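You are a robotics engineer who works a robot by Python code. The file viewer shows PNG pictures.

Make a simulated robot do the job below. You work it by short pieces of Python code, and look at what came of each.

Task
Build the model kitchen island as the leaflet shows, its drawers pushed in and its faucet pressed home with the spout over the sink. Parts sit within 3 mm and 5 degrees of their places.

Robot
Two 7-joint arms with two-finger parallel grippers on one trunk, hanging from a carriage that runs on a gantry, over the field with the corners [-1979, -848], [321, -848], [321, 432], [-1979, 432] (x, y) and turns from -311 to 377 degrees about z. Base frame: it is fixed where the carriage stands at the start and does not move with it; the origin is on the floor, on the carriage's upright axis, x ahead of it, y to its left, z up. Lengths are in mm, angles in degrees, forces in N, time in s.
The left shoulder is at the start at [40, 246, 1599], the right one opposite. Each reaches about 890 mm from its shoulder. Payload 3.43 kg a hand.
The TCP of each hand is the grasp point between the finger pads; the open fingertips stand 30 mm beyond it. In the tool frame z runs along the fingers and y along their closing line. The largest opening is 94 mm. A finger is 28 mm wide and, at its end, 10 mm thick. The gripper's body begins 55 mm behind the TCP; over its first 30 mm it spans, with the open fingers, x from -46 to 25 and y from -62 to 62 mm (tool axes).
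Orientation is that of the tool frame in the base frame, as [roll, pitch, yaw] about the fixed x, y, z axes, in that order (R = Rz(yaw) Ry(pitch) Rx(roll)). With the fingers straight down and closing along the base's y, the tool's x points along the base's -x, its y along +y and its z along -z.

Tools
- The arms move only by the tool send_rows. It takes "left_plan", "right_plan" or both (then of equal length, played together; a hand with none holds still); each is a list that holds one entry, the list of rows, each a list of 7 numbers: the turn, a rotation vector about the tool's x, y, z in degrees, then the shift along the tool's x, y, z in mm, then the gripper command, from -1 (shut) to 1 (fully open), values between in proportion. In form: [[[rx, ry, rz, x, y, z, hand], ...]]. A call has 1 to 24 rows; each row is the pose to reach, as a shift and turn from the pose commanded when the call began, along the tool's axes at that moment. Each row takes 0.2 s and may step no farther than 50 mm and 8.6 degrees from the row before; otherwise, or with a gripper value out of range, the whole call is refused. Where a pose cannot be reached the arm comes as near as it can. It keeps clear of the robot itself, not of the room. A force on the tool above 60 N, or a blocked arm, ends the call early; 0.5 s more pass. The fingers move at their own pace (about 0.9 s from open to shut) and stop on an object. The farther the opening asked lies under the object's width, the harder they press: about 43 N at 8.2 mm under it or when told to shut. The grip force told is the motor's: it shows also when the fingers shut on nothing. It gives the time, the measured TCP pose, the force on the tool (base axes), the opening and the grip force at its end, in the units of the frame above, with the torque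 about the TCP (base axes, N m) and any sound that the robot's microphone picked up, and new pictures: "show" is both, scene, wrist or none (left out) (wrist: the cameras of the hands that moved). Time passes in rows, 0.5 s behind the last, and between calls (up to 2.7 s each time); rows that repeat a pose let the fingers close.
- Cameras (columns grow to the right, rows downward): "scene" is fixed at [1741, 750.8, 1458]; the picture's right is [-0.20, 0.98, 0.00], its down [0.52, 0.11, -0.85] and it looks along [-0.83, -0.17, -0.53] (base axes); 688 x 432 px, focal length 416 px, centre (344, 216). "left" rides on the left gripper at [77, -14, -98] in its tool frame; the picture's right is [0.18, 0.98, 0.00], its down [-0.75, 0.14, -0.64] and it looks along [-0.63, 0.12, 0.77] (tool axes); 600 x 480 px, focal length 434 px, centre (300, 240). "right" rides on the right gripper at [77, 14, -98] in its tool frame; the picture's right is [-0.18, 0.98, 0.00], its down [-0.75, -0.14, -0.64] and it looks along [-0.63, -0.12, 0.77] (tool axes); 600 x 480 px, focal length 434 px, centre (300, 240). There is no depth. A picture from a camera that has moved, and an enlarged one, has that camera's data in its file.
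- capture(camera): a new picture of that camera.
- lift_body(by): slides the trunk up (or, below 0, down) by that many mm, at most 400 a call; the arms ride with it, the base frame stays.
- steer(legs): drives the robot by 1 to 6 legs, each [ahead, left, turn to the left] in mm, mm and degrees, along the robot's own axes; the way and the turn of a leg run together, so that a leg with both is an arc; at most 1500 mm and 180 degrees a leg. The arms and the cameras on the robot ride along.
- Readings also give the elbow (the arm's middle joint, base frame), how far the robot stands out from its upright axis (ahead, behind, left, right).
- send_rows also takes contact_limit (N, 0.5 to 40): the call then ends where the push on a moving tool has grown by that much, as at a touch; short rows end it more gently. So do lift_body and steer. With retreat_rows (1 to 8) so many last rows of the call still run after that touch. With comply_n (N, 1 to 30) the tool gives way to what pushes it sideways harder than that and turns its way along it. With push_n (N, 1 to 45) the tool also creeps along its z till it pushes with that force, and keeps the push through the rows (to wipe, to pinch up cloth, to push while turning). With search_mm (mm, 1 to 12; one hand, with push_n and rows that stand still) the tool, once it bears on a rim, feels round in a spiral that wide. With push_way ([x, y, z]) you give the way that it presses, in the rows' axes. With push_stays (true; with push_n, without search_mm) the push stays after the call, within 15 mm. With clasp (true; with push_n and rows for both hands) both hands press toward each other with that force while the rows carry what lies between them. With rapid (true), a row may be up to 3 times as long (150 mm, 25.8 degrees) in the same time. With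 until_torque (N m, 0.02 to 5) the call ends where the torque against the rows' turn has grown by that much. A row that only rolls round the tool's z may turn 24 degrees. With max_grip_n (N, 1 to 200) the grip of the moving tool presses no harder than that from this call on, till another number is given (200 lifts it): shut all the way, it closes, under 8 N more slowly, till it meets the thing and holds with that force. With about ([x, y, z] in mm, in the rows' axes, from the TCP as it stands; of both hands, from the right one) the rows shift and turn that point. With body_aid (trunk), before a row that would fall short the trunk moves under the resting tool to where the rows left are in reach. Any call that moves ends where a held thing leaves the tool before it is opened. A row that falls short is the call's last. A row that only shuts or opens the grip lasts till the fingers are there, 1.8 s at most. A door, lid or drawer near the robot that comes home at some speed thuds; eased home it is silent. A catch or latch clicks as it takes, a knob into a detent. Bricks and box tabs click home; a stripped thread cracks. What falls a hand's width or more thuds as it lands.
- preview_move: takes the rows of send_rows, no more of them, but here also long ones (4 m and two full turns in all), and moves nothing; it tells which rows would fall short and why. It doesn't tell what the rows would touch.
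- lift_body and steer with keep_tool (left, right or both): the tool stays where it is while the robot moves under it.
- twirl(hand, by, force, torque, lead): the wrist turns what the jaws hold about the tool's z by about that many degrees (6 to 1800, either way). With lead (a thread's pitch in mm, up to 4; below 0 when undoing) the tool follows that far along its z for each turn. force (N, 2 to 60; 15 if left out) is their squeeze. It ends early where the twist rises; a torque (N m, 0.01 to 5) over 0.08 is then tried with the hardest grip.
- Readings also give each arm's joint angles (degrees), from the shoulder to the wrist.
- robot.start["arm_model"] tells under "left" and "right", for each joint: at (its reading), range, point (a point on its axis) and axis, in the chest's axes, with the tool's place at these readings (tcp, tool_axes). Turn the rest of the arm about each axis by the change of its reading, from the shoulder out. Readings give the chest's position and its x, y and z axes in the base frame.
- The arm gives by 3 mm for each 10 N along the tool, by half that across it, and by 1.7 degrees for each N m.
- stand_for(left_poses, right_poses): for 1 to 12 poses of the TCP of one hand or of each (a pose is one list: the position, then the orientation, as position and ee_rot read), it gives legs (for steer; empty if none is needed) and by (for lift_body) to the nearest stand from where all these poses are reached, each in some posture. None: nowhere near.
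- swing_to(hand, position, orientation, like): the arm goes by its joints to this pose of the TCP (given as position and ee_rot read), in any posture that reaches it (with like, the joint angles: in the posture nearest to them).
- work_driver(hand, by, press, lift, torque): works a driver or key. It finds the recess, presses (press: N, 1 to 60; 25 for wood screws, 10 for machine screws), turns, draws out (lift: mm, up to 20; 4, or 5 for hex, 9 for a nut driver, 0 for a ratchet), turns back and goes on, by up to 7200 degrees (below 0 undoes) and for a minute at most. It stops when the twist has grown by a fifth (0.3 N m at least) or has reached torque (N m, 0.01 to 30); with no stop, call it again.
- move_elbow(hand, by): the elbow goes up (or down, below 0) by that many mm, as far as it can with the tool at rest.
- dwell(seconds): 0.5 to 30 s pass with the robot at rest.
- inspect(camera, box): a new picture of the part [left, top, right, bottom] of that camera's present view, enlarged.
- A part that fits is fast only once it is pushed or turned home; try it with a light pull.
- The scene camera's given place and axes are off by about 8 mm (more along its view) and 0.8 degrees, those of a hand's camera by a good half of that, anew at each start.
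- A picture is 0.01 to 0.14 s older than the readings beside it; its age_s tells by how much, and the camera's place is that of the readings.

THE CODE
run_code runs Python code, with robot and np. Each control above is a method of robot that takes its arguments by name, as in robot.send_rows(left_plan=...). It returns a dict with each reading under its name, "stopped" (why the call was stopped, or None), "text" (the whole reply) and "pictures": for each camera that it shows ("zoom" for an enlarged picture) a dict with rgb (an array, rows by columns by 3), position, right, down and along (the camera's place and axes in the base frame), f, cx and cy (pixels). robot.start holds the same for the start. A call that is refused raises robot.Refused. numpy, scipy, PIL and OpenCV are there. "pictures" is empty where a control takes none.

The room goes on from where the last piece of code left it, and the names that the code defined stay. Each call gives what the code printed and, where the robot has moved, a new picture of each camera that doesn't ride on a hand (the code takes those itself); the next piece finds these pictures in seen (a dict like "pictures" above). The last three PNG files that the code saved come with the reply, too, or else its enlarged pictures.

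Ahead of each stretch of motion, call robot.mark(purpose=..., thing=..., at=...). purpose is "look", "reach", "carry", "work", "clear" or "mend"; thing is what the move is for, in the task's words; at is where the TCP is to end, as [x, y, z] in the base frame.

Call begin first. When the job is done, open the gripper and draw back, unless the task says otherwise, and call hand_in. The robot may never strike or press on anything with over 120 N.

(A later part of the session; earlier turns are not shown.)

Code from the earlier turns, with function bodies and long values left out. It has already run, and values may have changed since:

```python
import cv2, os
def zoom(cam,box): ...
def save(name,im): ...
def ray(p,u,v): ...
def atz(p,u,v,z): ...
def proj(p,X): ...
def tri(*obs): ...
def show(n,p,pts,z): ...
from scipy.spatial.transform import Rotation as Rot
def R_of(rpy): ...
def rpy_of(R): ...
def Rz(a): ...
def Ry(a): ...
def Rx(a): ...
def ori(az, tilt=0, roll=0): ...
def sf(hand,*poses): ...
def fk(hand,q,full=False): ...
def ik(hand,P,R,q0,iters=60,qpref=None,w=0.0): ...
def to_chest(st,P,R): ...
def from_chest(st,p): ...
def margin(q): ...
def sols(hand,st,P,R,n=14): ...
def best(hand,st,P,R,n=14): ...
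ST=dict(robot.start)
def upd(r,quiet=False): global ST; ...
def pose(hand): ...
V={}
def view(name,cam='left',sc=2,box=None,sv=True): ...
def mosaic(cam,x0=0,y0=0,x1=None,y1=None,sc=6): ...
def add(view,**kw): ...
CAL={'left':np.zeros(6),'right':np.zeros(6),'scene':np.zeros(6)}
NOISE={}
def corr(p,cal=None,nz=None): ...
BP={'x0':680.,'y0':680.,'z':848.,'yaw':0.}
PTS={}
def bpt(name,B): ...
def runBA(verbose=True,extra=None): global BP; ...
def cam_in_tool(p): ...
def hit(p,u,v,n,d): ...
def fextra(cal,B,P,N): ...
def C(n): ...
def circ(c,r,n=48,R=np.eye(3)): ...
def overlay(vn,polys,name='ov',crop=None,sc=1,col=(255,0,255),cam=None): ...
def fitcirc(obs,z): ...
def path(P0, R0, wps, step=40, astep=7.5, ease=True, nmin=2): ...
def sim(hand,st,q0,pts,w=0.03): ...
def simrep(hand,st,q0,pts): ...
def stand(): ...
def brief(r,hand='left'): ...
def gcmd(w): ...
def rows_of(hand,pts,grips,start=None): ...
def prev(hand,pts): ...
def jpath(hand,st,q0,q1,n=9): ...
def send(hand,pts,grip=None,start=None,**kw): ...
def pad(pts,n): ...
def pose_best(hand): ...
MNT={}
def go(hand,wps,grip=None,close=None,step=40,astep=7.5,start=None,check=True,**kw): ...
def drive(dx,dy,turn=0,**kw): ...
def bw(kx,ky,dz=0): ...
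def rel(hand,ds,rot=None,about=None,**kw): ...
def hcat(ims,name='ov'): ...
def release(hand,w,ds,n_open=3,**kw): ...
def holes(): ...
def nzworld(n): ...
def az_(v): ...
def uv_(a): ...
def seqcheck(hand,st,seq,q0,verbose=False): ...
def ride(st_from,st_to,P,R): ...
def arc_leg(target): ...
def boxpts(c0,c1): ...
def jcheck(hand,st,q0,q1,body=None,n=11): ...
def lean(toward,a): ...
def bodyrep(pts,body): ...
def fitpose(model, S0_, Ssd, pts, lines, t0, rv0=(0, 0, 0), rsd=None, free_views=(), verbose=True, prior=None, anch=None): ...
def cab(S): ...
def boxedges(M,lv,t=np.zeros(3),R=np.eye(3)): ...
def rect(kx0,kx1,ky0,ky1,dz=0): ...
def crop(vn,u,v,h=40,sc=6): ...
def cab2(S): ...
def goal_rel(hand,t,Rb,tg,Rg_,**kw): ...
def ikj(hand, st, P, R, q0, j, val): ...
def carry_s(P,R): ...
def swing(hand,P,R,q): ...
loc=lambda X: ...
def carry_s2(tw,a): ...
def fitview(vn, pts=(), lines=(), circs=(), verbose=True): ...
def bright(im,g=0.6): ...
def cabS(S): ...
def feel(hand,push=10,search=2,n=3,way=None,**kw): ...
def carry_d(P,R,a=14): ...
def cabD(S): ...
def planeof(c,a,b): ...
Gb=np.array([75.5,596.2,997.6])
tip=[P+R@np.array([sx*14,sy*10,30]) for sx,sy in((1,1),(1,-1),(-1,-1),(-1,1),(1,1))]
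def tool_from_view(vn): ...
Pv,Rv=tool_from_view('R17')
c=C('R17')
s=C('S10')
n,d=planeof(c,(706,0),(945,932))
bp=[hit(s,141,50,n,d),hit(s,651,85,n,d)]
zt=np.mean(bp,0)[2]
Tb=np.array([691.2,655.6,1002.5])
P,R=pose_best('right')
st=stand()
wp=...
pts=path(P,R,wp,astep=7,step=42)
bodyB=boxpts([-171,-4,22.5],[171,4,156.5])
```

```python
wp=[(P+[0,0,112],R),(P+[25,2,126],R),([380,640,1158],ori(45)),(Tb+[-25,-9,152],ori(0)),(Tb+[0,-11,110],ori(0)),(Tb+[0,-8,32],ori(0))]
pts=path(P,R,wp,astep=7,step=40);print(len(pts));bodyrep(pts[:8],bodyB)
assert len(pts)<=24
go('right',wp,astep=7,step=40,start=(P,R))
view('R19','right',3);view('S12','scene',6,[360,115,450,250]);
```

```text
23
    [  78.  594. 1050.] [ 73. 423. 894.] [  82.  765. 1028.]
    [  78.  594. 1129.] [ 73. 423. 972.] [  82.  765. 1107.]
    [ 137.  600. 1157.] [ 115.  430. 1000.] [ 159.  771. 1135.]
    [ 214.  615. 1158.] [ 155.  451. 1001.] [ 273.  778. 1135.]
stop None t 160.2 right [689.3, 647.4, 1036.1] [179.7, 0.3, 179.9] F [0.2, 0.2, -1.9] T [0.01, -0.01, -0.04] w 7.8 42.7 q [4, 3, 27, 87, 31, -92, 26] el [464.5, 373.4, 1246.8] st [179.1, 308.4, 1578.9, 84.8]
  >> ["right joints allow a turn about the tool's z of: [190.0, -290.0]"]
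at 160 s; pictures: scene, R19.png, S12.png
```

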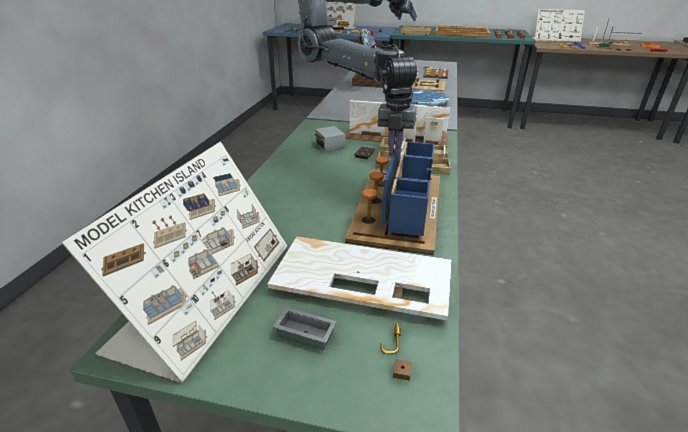

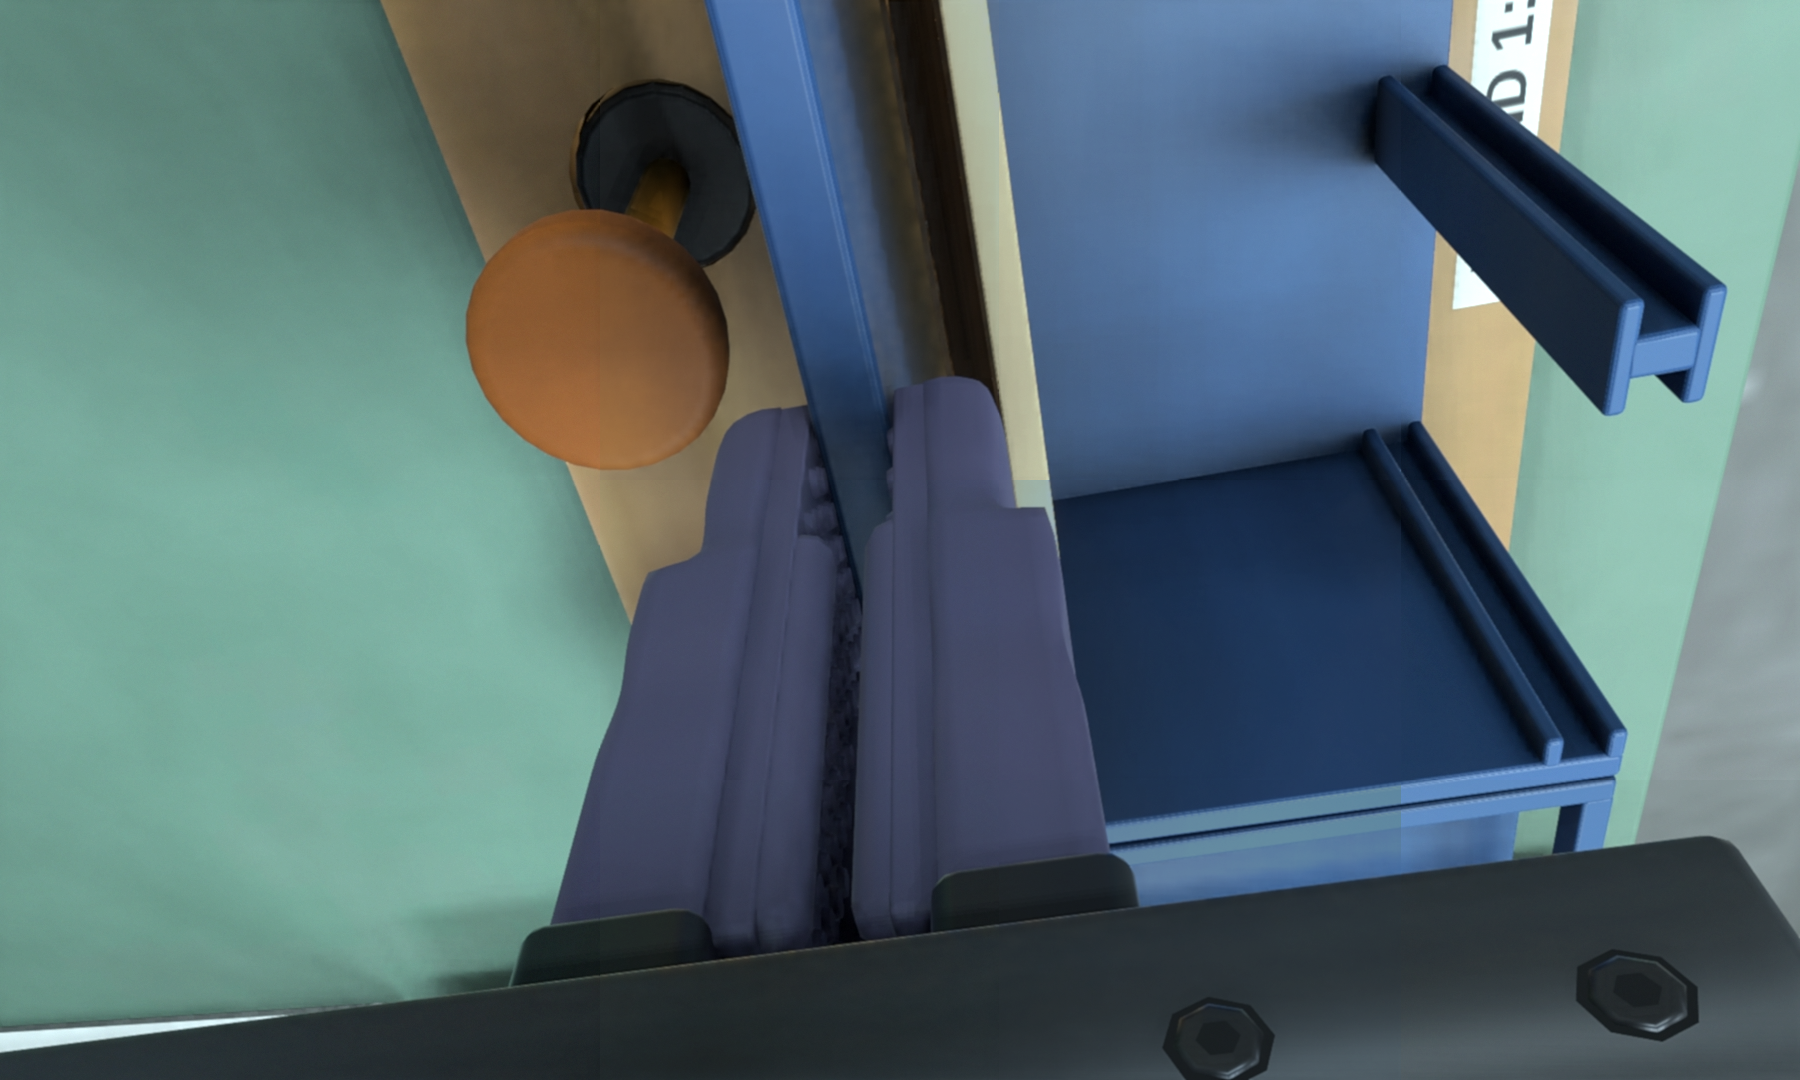

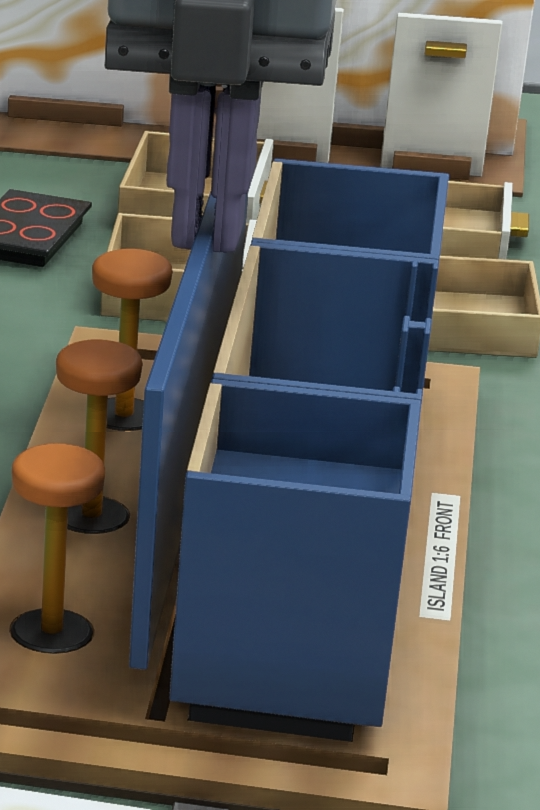

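```python
HOLE=holes();PK={k:(bw(k+'0','pb')+bw(k+'1','pf'))/2 for k in 'RML'};RB=Rz(BP['yaw'])
BB=(bw('B0','bb'),bw('B1','bb'));BF=(bw('B0','bf'),bw('B1','bf'))
fitview('R19',pts=[(bw('T1','tb'),1452,309)],lines=[BB+(381,0),BB+(631,622),BF+(1578,0),BF+(1510,548)],circs=[(HOLE[1],19.2,u,w) for u,w in[(569,160),(650,79),(700,90),(715,262)]])
Pv,Rv=tool_from_view('R19');print(Pv.round(1),rpy_of(Rv).round(2))
def slab(S):
    M={}
    for sx,a in((1,'p'),(-1,'m')):
        for sy,b in((1,'f'),(-1,'b')):
            M['T'+a+b]=[sx*S['hw'],sy*S['hd'],S['H']];M['B'+a+b]=[sx*S['hw'],sy*S['hd'],0]
    return M
SB=dict(hw=170.3,hd=3.85,H=133.7)
def prB(t,R,S):
    c=Rv.T@(t+R@[0,0,S['H']]-Pv);return [(c[0]+1.2)/.7,c[1]/.3,(c[2]-22.5)/.5]
t,Rb,S=fitpose(slab,SB,dict(H=.7),[('S12','Tpb',144,389),('S12','Tpf',164,391),('S12','Bpb',130,667),('S12','Bpf',147,669)],
 [('R19','Tmb','Tpb',705,0),('R19','Tmb','Tpb',858,595),('R19','Tmf','Tpf',800,0),('R19','Tmf','Tpf',885,400),('R19','Bmf','Bpf',884,0),('R19','Bmf','Bpf',953,376)],[691,647,878],prior=prB)
SL=(bw('S0','sb')+bw('S1','sf'))/2;print('slot',SL,bw('S0','sb'),bw('S1','sf'))
c=C('R19');zc=BP['z']-10+134.1
print('cab back',[atz(c,*uv,zc).round(1) for uv in[(939,0),(1003,420)]])
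print('post',[atz(c,*uv,zc).round(1) for uv in[(1623,300),(1644,298),(1707,287),(1727,285),(1703,402),(1685,404),(1624,413),(1604,416),(1637,340),(1699,328),(1694,366),(1632,378)]])
print('side',[atz(c,*uv,zc).round(1) for uv in[(1547,739),(1563,737),(1559,763),(1612,732),(1628,730),(1607,757),(1620,775)]])
pl=boxedges(slab(S),'TB',t,Rb)+[rect('S0','S1','sb','sf')]
overlay('S12',pl,'ov',[100,170,300,760],2.5);
```

```text
R19 noise [-1.16 -0.35  0.95  0.01 -0.06 -0.05] res [ 0.9 -1.1  0.1  0.1 -1.  -2.3  0.9  0.9  1.3 -0.2]
[ 689.2  646.6 1036. ] [ 179.62    0.34 -179.95]
rms 0.9 []
t [690.3  648.37 880.31] +- [1.04 0.21 0.56] rv [ 0.61  0.1  -0.21] +- [0.1  0.24 0.08] {'H': 133.26} {}
slot [691.61959713 655.9441584  855.98052254] [520.84245187 651.61458644 855.98052254] [862.39674239 660.27373037 855.98052254]
cab back [array([644.7, 662.2, 980.1]), array([694.5, 662.1, 980.1])]
post [array([693. , 739. , 980.1]), array([693.3, 741.5, 980.1]), array([693.3, 748.9, 980.1]), array([693.5, 751.2, 980.1]), array([709.3, 751.5, 980.1]), array([709.2, 749.2, 980.1]), array([709. , 741.7, 980.1]), array([708.9, 739.2, 980.1]), array([698.8, 741.6, 980.1]), array([698.6, 749. , 980.1]), array([703.8, 749.3, 980.1]), array([704. , 741.9, 980.1])]
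side [array([765.8, 738.9, 980.1]), array([765.8, 741.3, 980.1]), array([771.5, 741.5, 980.1]), array([766.2, 748.8, 980.1]), array([766.3, 751.2, 980.1]), array([771.6, 748.9, 980.1]), array([776.1, 751.5, 980.1])]
at 160 s; pictures: ov.png
```

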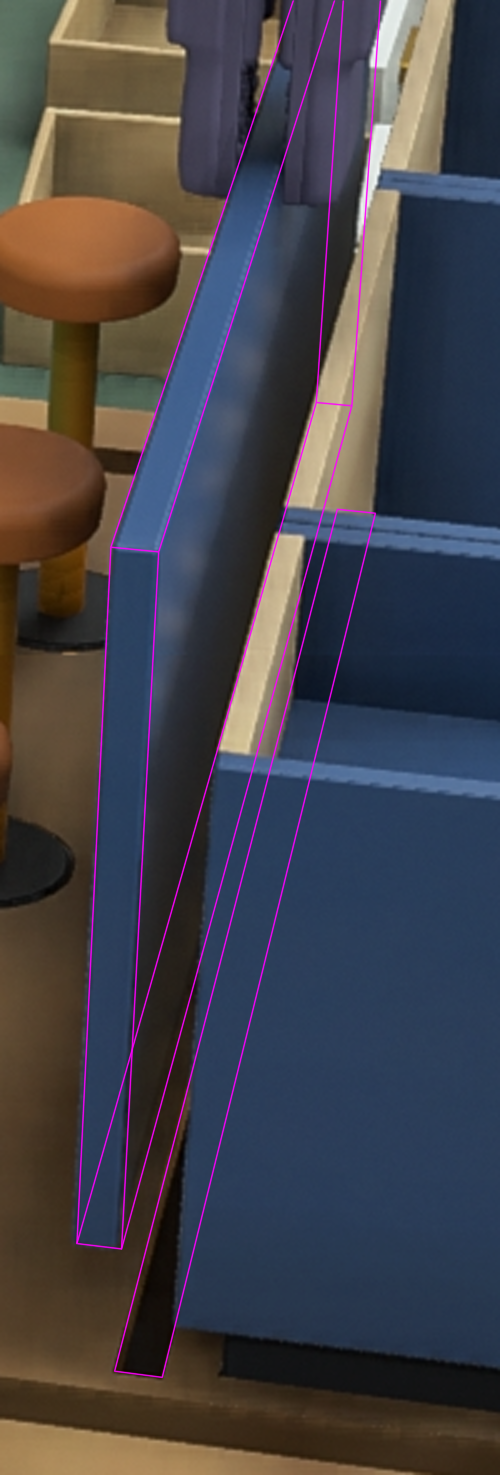

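```python
Rb2=Rot.from_rotvec([0.55,0.0,-0.2],degrees=True).as_matrix()
goal_rel('right',np.array([690.4,648.3,880.3]),Rb2,SL+[0,0,2.8],RB,step=9)
view('R20','right',3);view('S13','scene',6,[370,170,410,245],sv=False)
V['S13']['rgb']=bright(V['S13']['rgb'],.7)
pl=boxedges(slab(dict(SB,H=133.3)),'TB',SL+[0,0,2.8],RB)+[rect('S0','S1','sb','sf')]
hcat([cv2.resize(V['S13']['rgb'],None,fx=3,fy=3,interpolation=cv2.INTER_CUBIC),overlay('S13',pl,None,sc=3)])
```

```text
rot [-0.55 -0.    0.26] shift [  1.22   7.64 -21.52]
stop None t 161.6 right [690.9, 655.3, 1013.3] [-179.8, 0.4, 179.9] F [-0.5, 0.1, -2.8] T [0.0, 0.01, 0.01] w 7.8 43.2 q [6, 3, 28, 82, 30, -88, 26] el [463.8, 386.0, 1246.4] st [179.1, 308.4, 1578.9, 84.8]
  >> ["right joints allow a turn about the tool's z of: [270.0, -340.0]"]
at 162 s; pictures: scene, R20.png, ov.png
```

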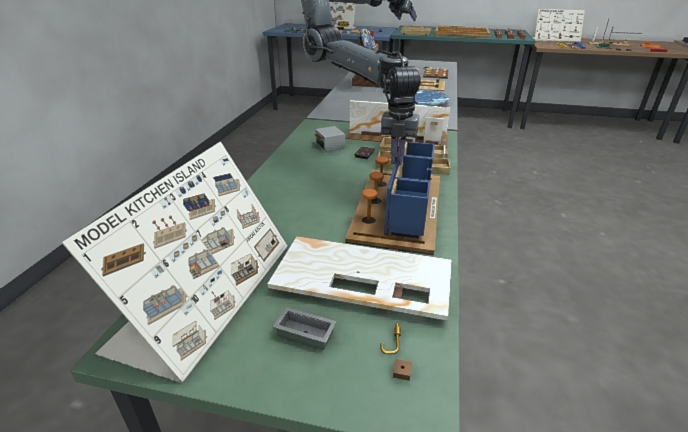

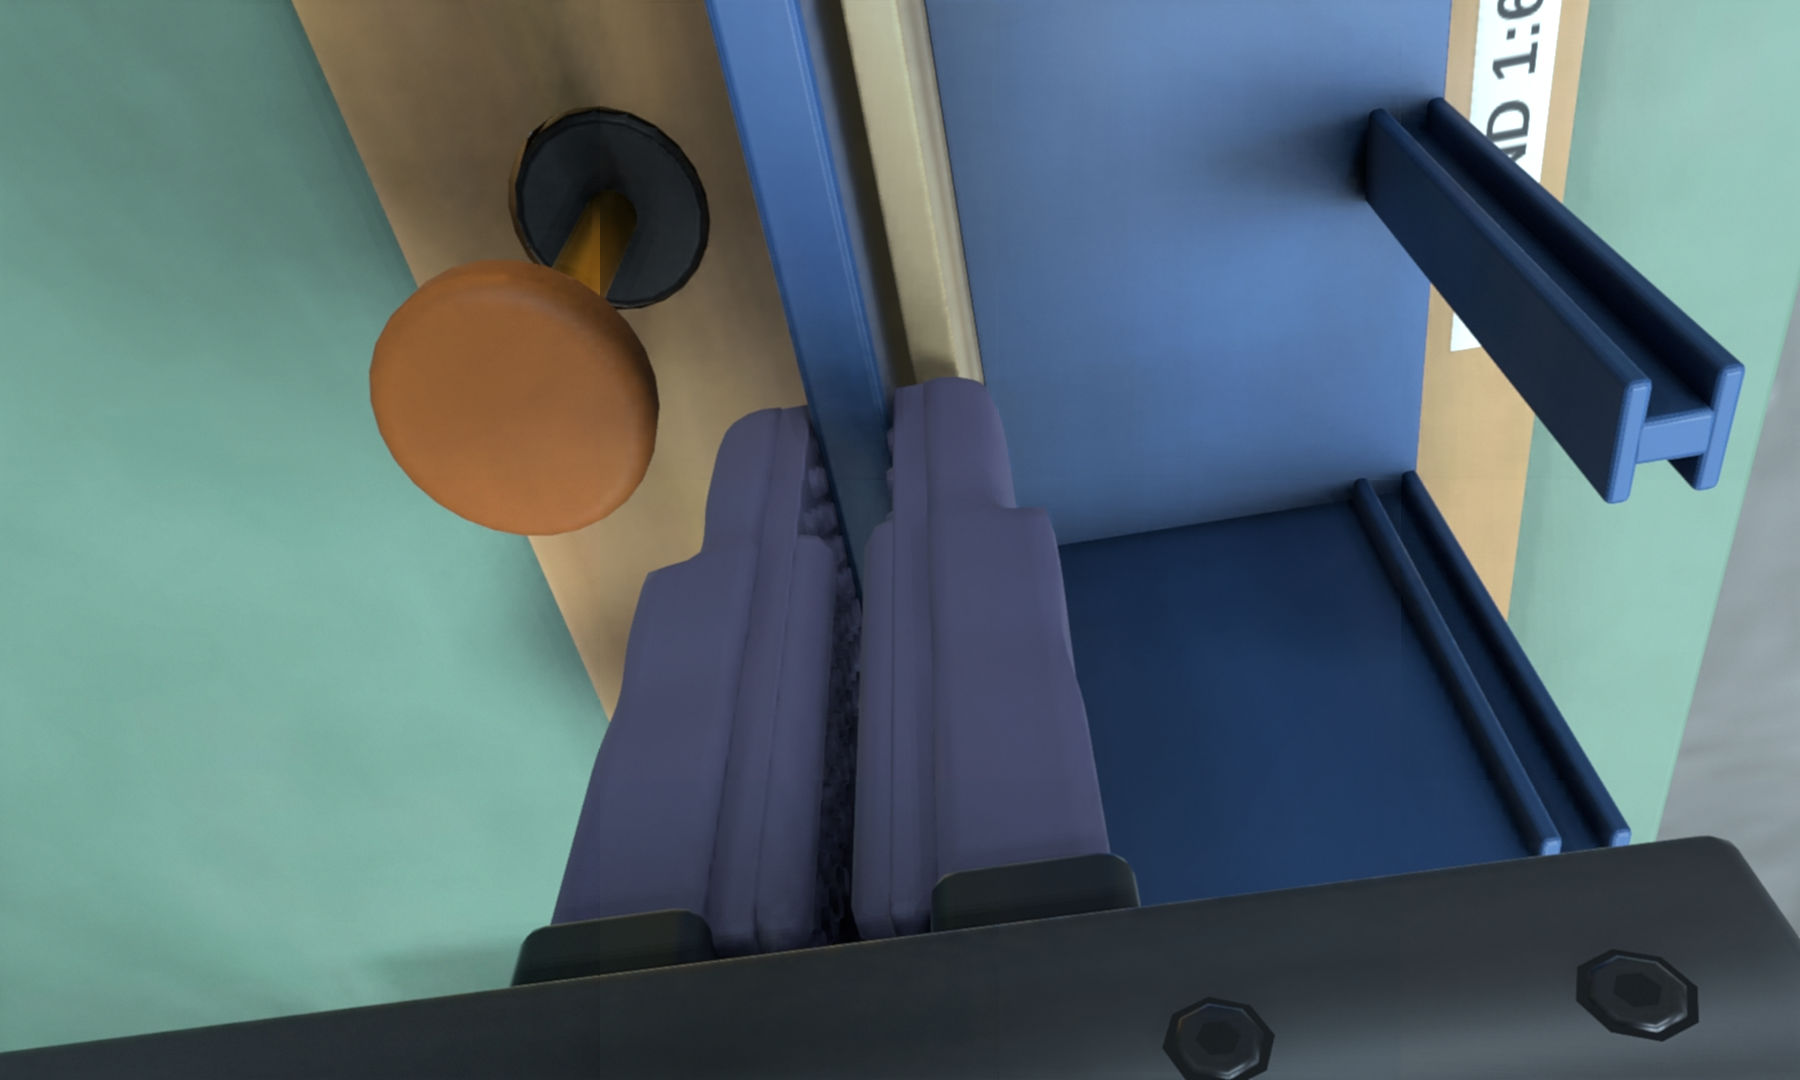

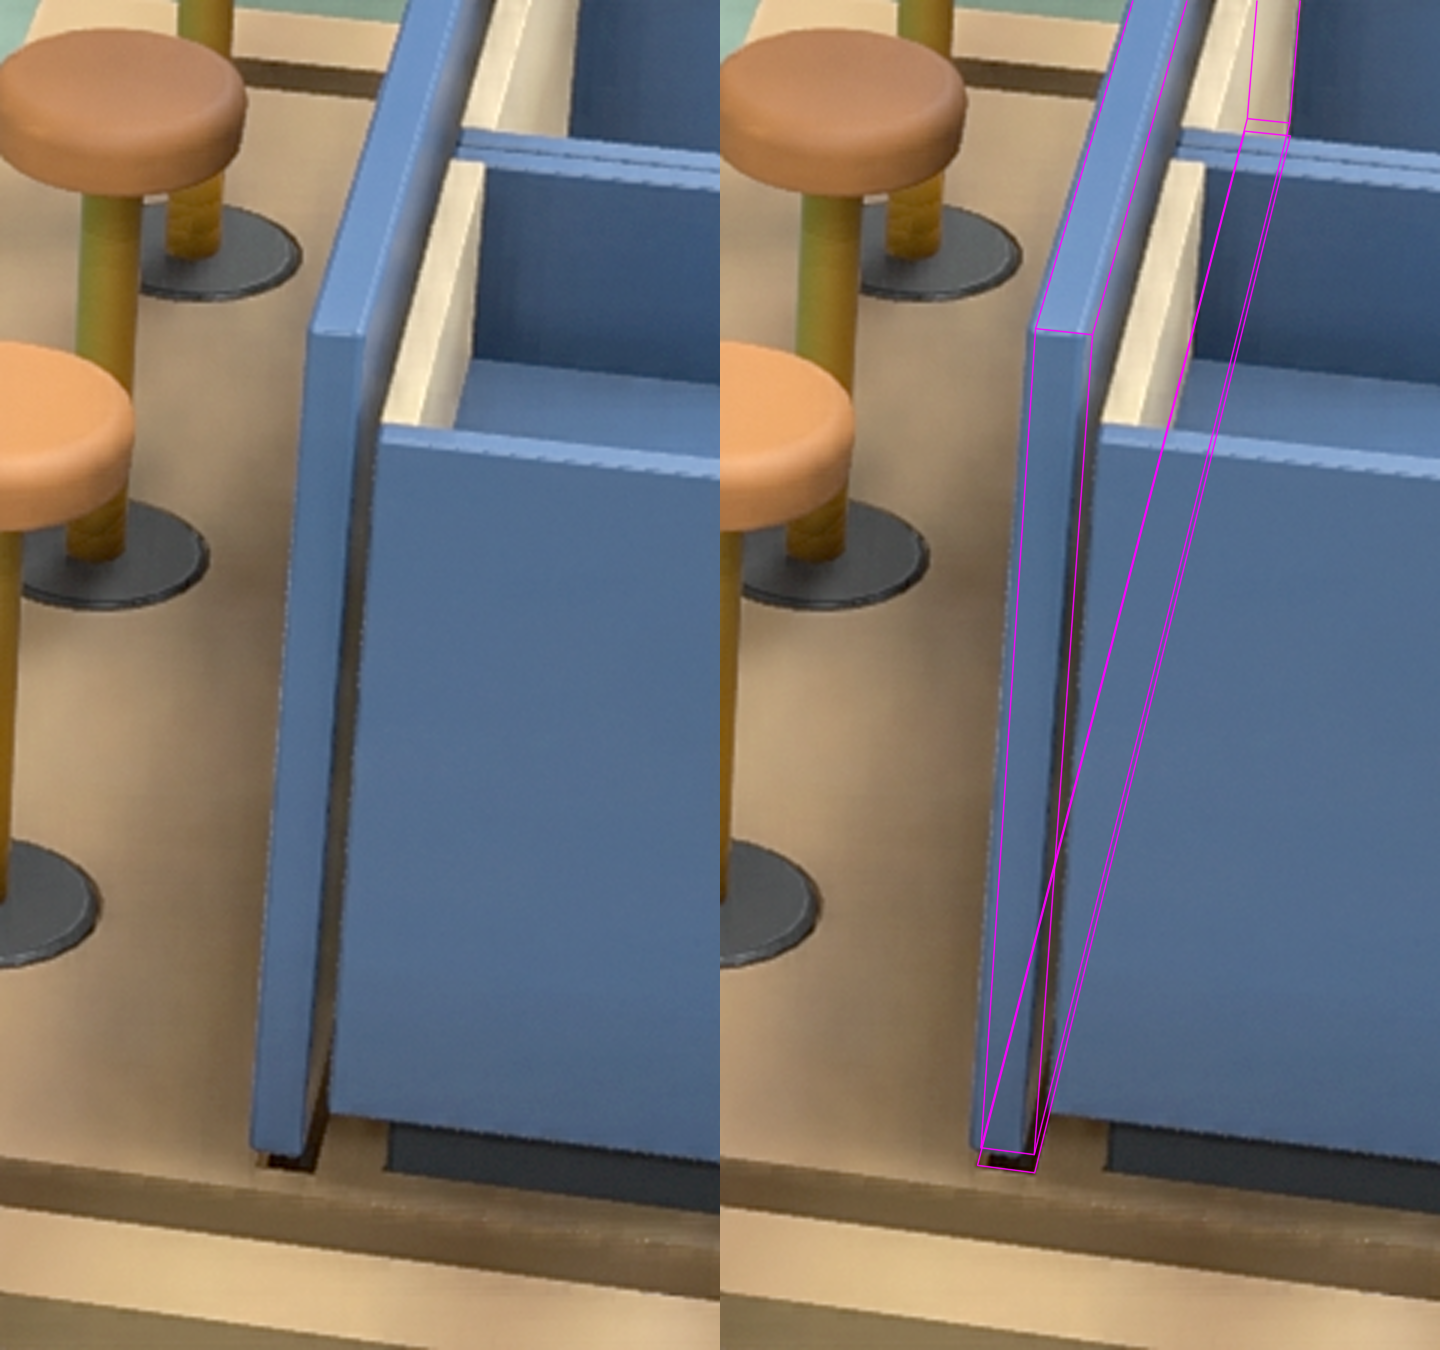

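```python
c=C('R19');POST=[atz(c,*uv,zc) for uv in[(1623,300),(1727,285),(1703,402),(1604,416),(1628,730),(1547,739)]]
fitview('R20',pts=[(bw('T1','tb'),1451,351)]+[(X,)+uv for X,uv in zip(POST,[(1629,383),(1745,367),(1718,489),(1607,504),(1631,829),(1543,840)])],lines=[BB+(291,0),BB+(610,720),BF+(1590,0),BF+(1508,618)],circs=[(HOLE[1],19.2,u,w) for u,w in[(508,190),(595,106),(710,215),(640,309)]])
Pv,Rv=tool_from_view('R20');print(Pv.round(1),rpy_of(Rv).round(2))
SB['H']=133.3
t,Rb,S=fitpose(slab,SB,{},[('S13','Tpb',309/3,330/3),('S13','Tpf',365/3,335/3),('S13','Bpb',250/3,1150/3),('S13','Bpf',304/3,1157/3)],
 [('R20','Tmb','Tpb',705,0),('R20','Tmb','Tpb',858,595),('R20','Tmf','Tpf',800,0),('R20','Tmf','Tpf',885,400),('S13','Tmb','Tpb',404/3,0)],[691,655,859],prior=prB)
print(t-SL,BP['yaw'])
```

```text
R20 noise [-1.23  1.56 -0.18 -0.05  0.02 -0.06] res [ 0.8 -1.9 -1.2 -1.4  0.1 -1.3 -0.7  1.6 -0.5  1.1  1.9  2.2  1.1 -0.1
 -0.2  0.4 -1.3 -0.8  0.8  1.7  0.8  0.2]
[ 690.8  656.  1014.4] [-179.79    0.45  179.97]
rms 0.7 []
t [692.52 655.54 858.54] +- [0.99 0.48 0.44] rv [-0.22 -0.11 -0.28] +- [0.22 0.23 0.09] {} {}
[ 0.89614713 -0.40382618  2.56436588] 0.06237844288736705
at 162 s; pictures: none, as the robot has not moved
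```

```python
s=C('S13');c=C('R20')
print('scene cab back',[atz(s,u/3,v/3,zc).round(1) for u,v in[(492,0),(462,125),(454,162),(383,426)]],'inner',[atz(s,u/3,v/3,zc).round(1) for u,v in[(528,0),(496,128),(487,165),(418,428)]])
print('scene panel',[atz(s,u/3,v/3,991.8).round(1) for u,v in[(404,0),(309,330),(460,0),(365,335)]])
print('hand cab back',[atz(c,*uv,zc).round(1) for uv in[(841,0),(916,383),(895,0),(955,372)]])
print('hand panel',[atz(c,*uv,991.8).round(1) for uv in[(705,0),(858,595),(800,0),(885,400)]])
view('S14','scene',6,[380,130,420,200],sv=False);V['S14']['rgb']=bright(V['S14']['rgb'],.7)
hcat([cv2.resize(V['S14']['rgb'],None,fx=3,fy=3,interpolation=cv2.INTER_CUBIC),overlay('S14',pl[:1]+[[[500,662.1,zc],[870,662.3,zc]]],None,sc=3)])
```

```text
scene cab back [array([729.1, 661.3, 980.1]), array([771.9, 662. , 980.1]), array([784.1, 662.3, 980.1]), array([865. , 662.6, 980.1])] inner [array([727.8, 666.5, 980.1]), array([771.8, 666.9, 980.1]), array([783.9, 667. , 980.1]), array([864.4, 667.2, 980.1])]
scene panel [array([756.8, 650.8, 991.8]), array([862. , 651.4, 991.8]), array([754.9, 658.8, 991.8]), array([861.7, 658.9, 991.8])]
hand cab back [array([640.3, 662.6, 980.1]), array([678.5, 662.4, 980.1]), array([641.2, 667.4, 980.1]), array([678.1, 666.9, 980.1])]
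hand panel [array([635.9, 652.4, 991.8]), array([697.1, 652.3, 991.8]), array([637.4, 660.2, 991.8]), array([674.2, 660. , 991.8])]
at 162 s; pictures: ov.png
```

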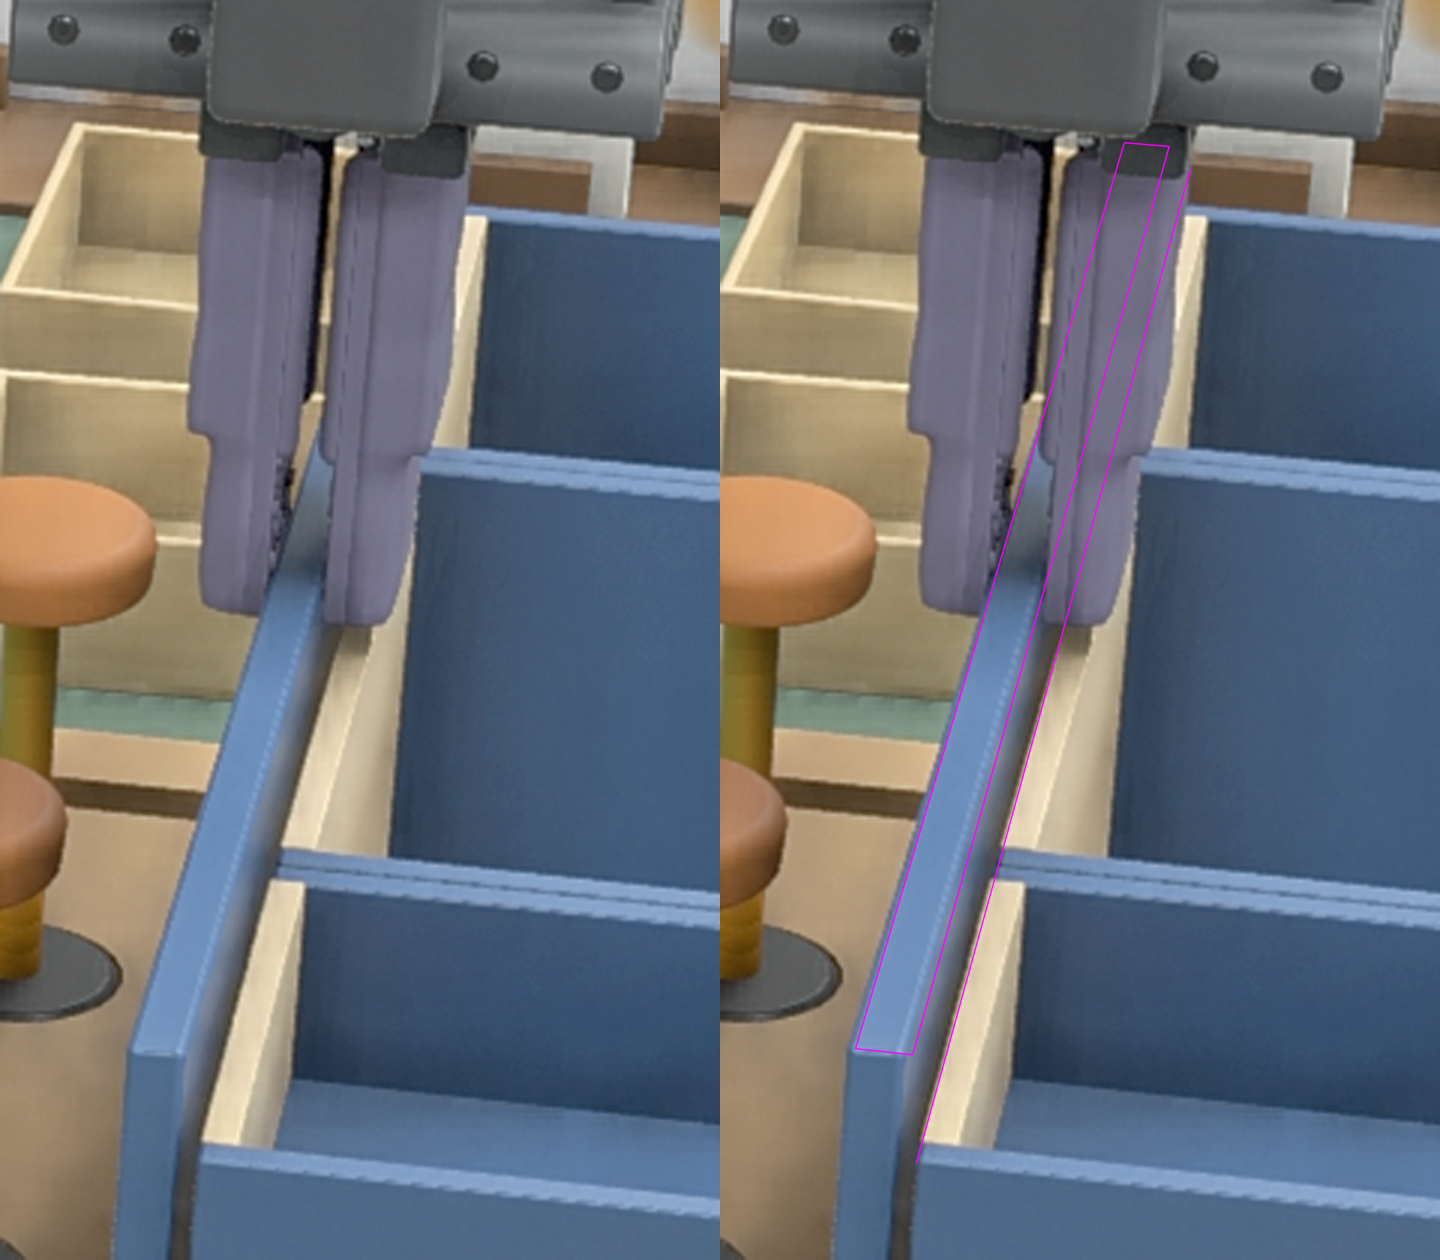

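```python
P,R=pose_best('right');Q=Rot.from_rotvec([0.35,0,0.15],degrees=True).as_matrix()
go('right',[(P+[-0.3,0.2,-1.2],Q@R),(P+[-0.3,0.2,-4.6],Q@R)],start=(P,R),step=1.6,contact_limit=5)
view('S13','scene',6,[370,170,410,245],sv=False);view('S14','scene',6,[380,130,420,200],sv=False)
hcat([cv2.resize(bright(V[n]['rgb'],.7),None,fx=3,fy=3,interpolation=cv2.INTER_CUBIC) for n in('S13','S14')])
```

```text
stop stopped in row 5 (right hand): the force on the tool changed by as much as was asked; the commanded pose now lies on the row's line, as far along as the tool got t 163.3 right [690.4, 656.5, 1012.4] [-179.6, -0.1, -179.6] F [-0.2, -0.1, -2.4] T [0.03, 0.03, 0.0] w 7.8 43.3 q [7, 3, 29, 81, 30, -88, 26] el [463.5, 389.1, 1248.2] st [179.1, 308.3, 1578.8, 84.8]
  >> ["right joints allow a turn about the tool's z of: [270.0, -340.0]", "stopped in row 5 (right hand): the force on the tool changed by as much as was asked; the commanded pose now lies on the row's line, as far along as the tool got"]
at 163 s; pictures: scene, ov.png
```

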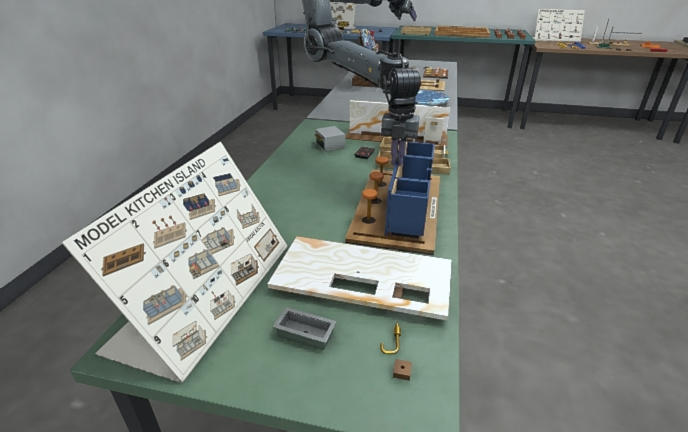

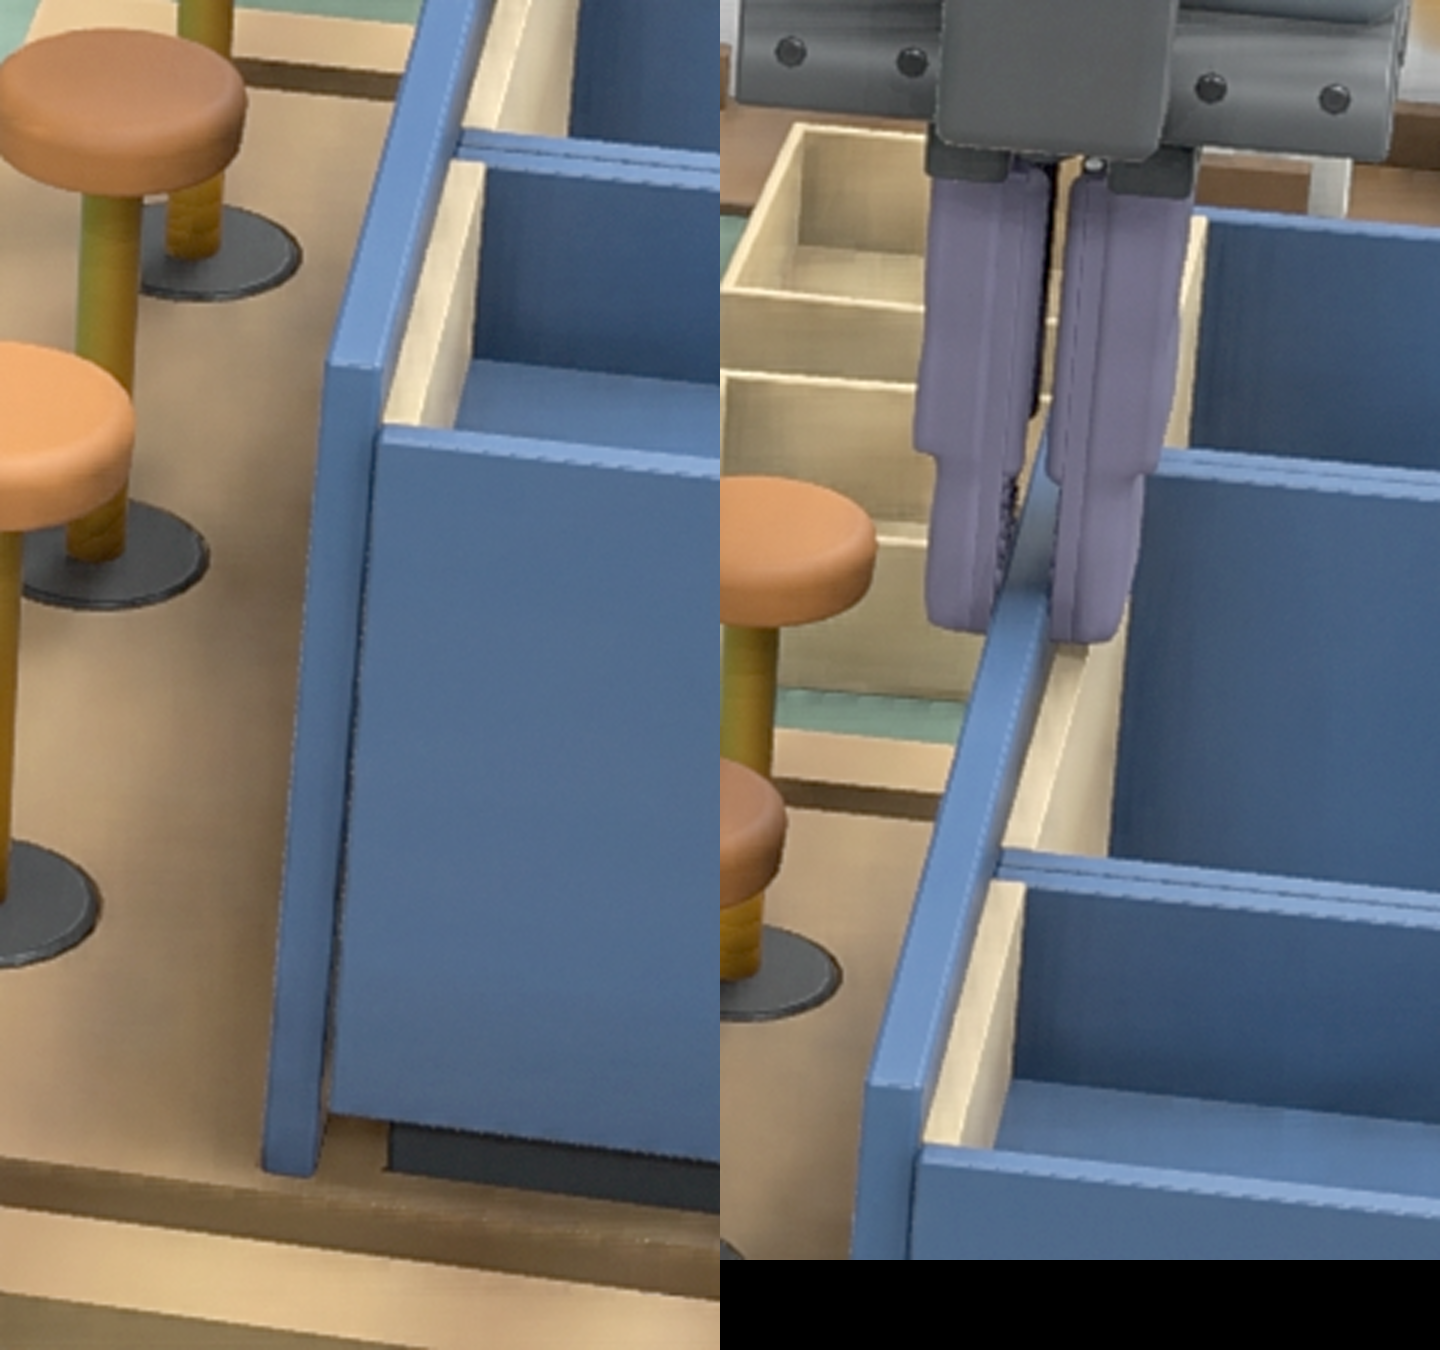

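```python
view('R21','right',3)
overlay('S13',[rect('S0','S1','sb','sf')],'ov',[60,350,150,420],10);
```

```text
at 163 s; pictures: R21.png, ov.png
```

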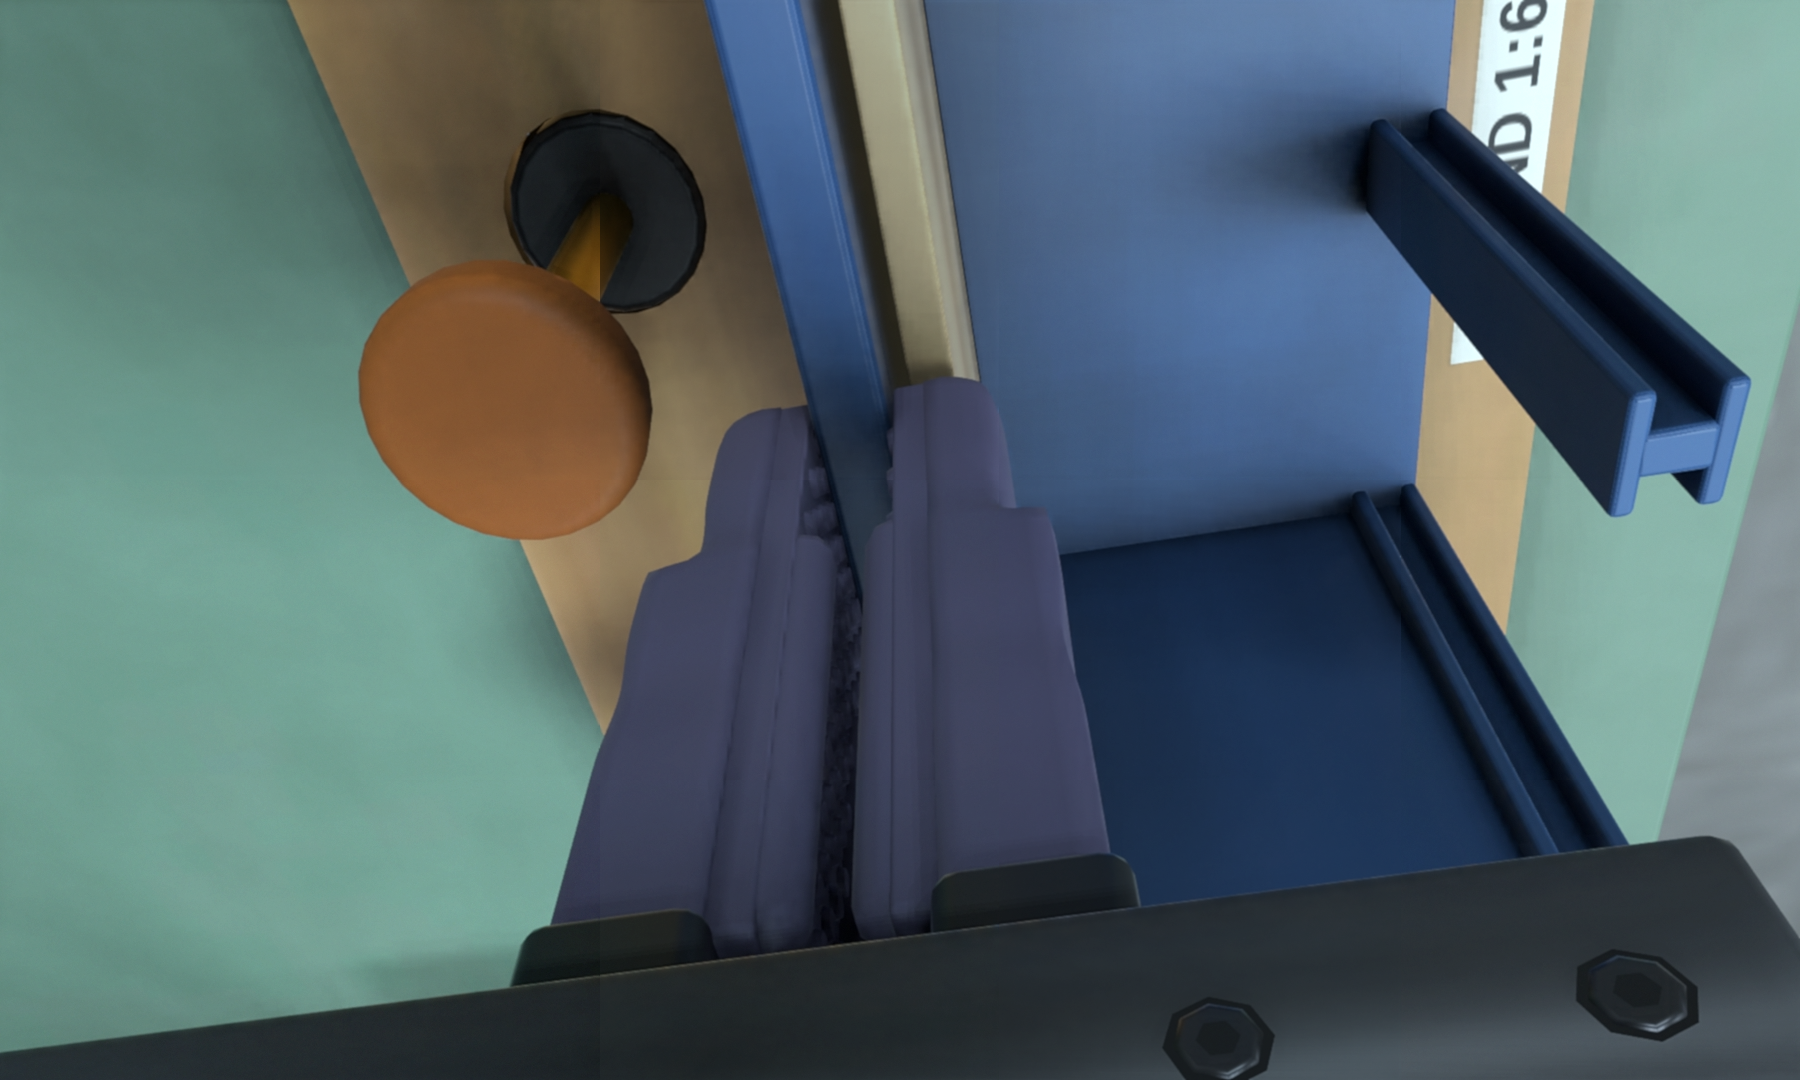

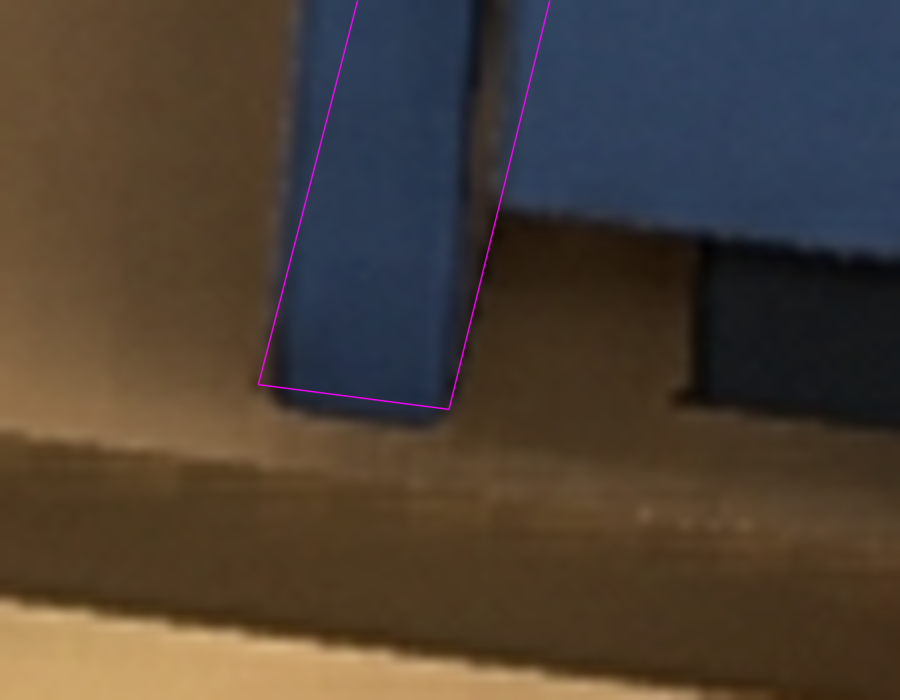

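```python
fitview('R21',pts=[(bw('T1','tb'),1451,365)]+[(X,)+uv for X,uv in zip(POST,[(1633,395),(1752,380),(1722,503),(1608,518)])],lines=[BB+(287,0),BB+(604,733),BF+(1594,0),BF+(1507,630)],circs=[(HOLE[1],19.2,u,w) for u,w in[(504,190),(592,110),(706,220),(635,313)]])
Pv,Rv=tool_from_view('R21');print(Pv.round(1),rpy_of(Rv).round(2))
t,Rb,S=fitpose(slab,SB,{},[('S13','Tpb',328/3,366/3),('S13','Tpf',384/3,371/3),('S13','Bpb',87.3,390.5),('S13','Bpf',105,393)],
 [('R21','Tmb','Tpb',705,0),('R21','Tmb','Tpb',858,595),('R21','Tmf','Tpf',801,0),('R21','Tmf','Tpf',885,400),('S13','Tmb','Tpb',425/3,0)],[691,655,859],prior=lambda t,R,S:prB(t,R,S)+[((t+R@[170.3,0,0])[2]-SL[2])/.3])
print(t-SL,[(t+Rb@[x,0,0]-SL).round(1) for x in(-170.3,170.3)])
```

```text
R21 noise [-0.5   0.41 -0.24  0.   -0.02 -0.03] res [ 0.8 -1.8 -0.5 -1.3 -0.6 -1.  -0.1  2.6  1.7  1.  -0.3 -0.2 -0.5 -1.
  0.5  1.2  0.5 -0.2]
[ 691.9  656.6 1011.9] [-1.7967e+02 -1.0000e-01 -1.7946e+02]
rms 1.0 []
t [693.39 655.29 856.21] +- [0.73 0.47 0.45] rv [-0.65  0.21  0.45] +- [0.21 0.19 0.09] {} {}
[ 1.77492769 -0.64926299  0.23399435] [array([-168.5,   -2. ,    0.9]), array([172.1,   0.7,  -0.4])]
at 163 s; pictures: none, as the robot has not moved
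```

```python
goal_rel('right',t,Rot.from_rotvec([-0.55,0.2,0.45],degrees=True).as_matrix(),SL+[-0.1,0,1.0],RB,step=1.5)
view('R22','right',3);view('S13','scene',6,[370,170,410,245],sv=False);V['S13']['rgb']=bright(V['S13']['rgb'],.7)
pl=boxedges(slab(SB),'TB',SL+[0,0,1],RB)+[rect('S0','S1','sb','sf')]
hcat([cv2.resize(V['S13']['rgb'],None,fx=3,fy=3,interpolation=cv2.INTER_CUBIC),overlay('S13',pl,None,sc=3)])
```

```text
rot [ 0.55 -0.2  -0.39] shift [-1.87  0.65  0.77]
stop None t 164.3 right [688.5, 655.3, 1012.2] [179.7, 0.6, -179.9] F [0.5, 0.0, -2.4] T [0.0, 0.0, -0.05] w 7.8 43.3 q [6, 2, 29, 82, 30, -87, 26] el [457.6, 385.9, 1245.5] st [179.1, 308.3, 1578.9, 84.8]
  >> ["right joints allow a turn about the tool's z of: [270.0, -340.0]"]
at 164 s; pictures: scene, R22.png, ov.png
```

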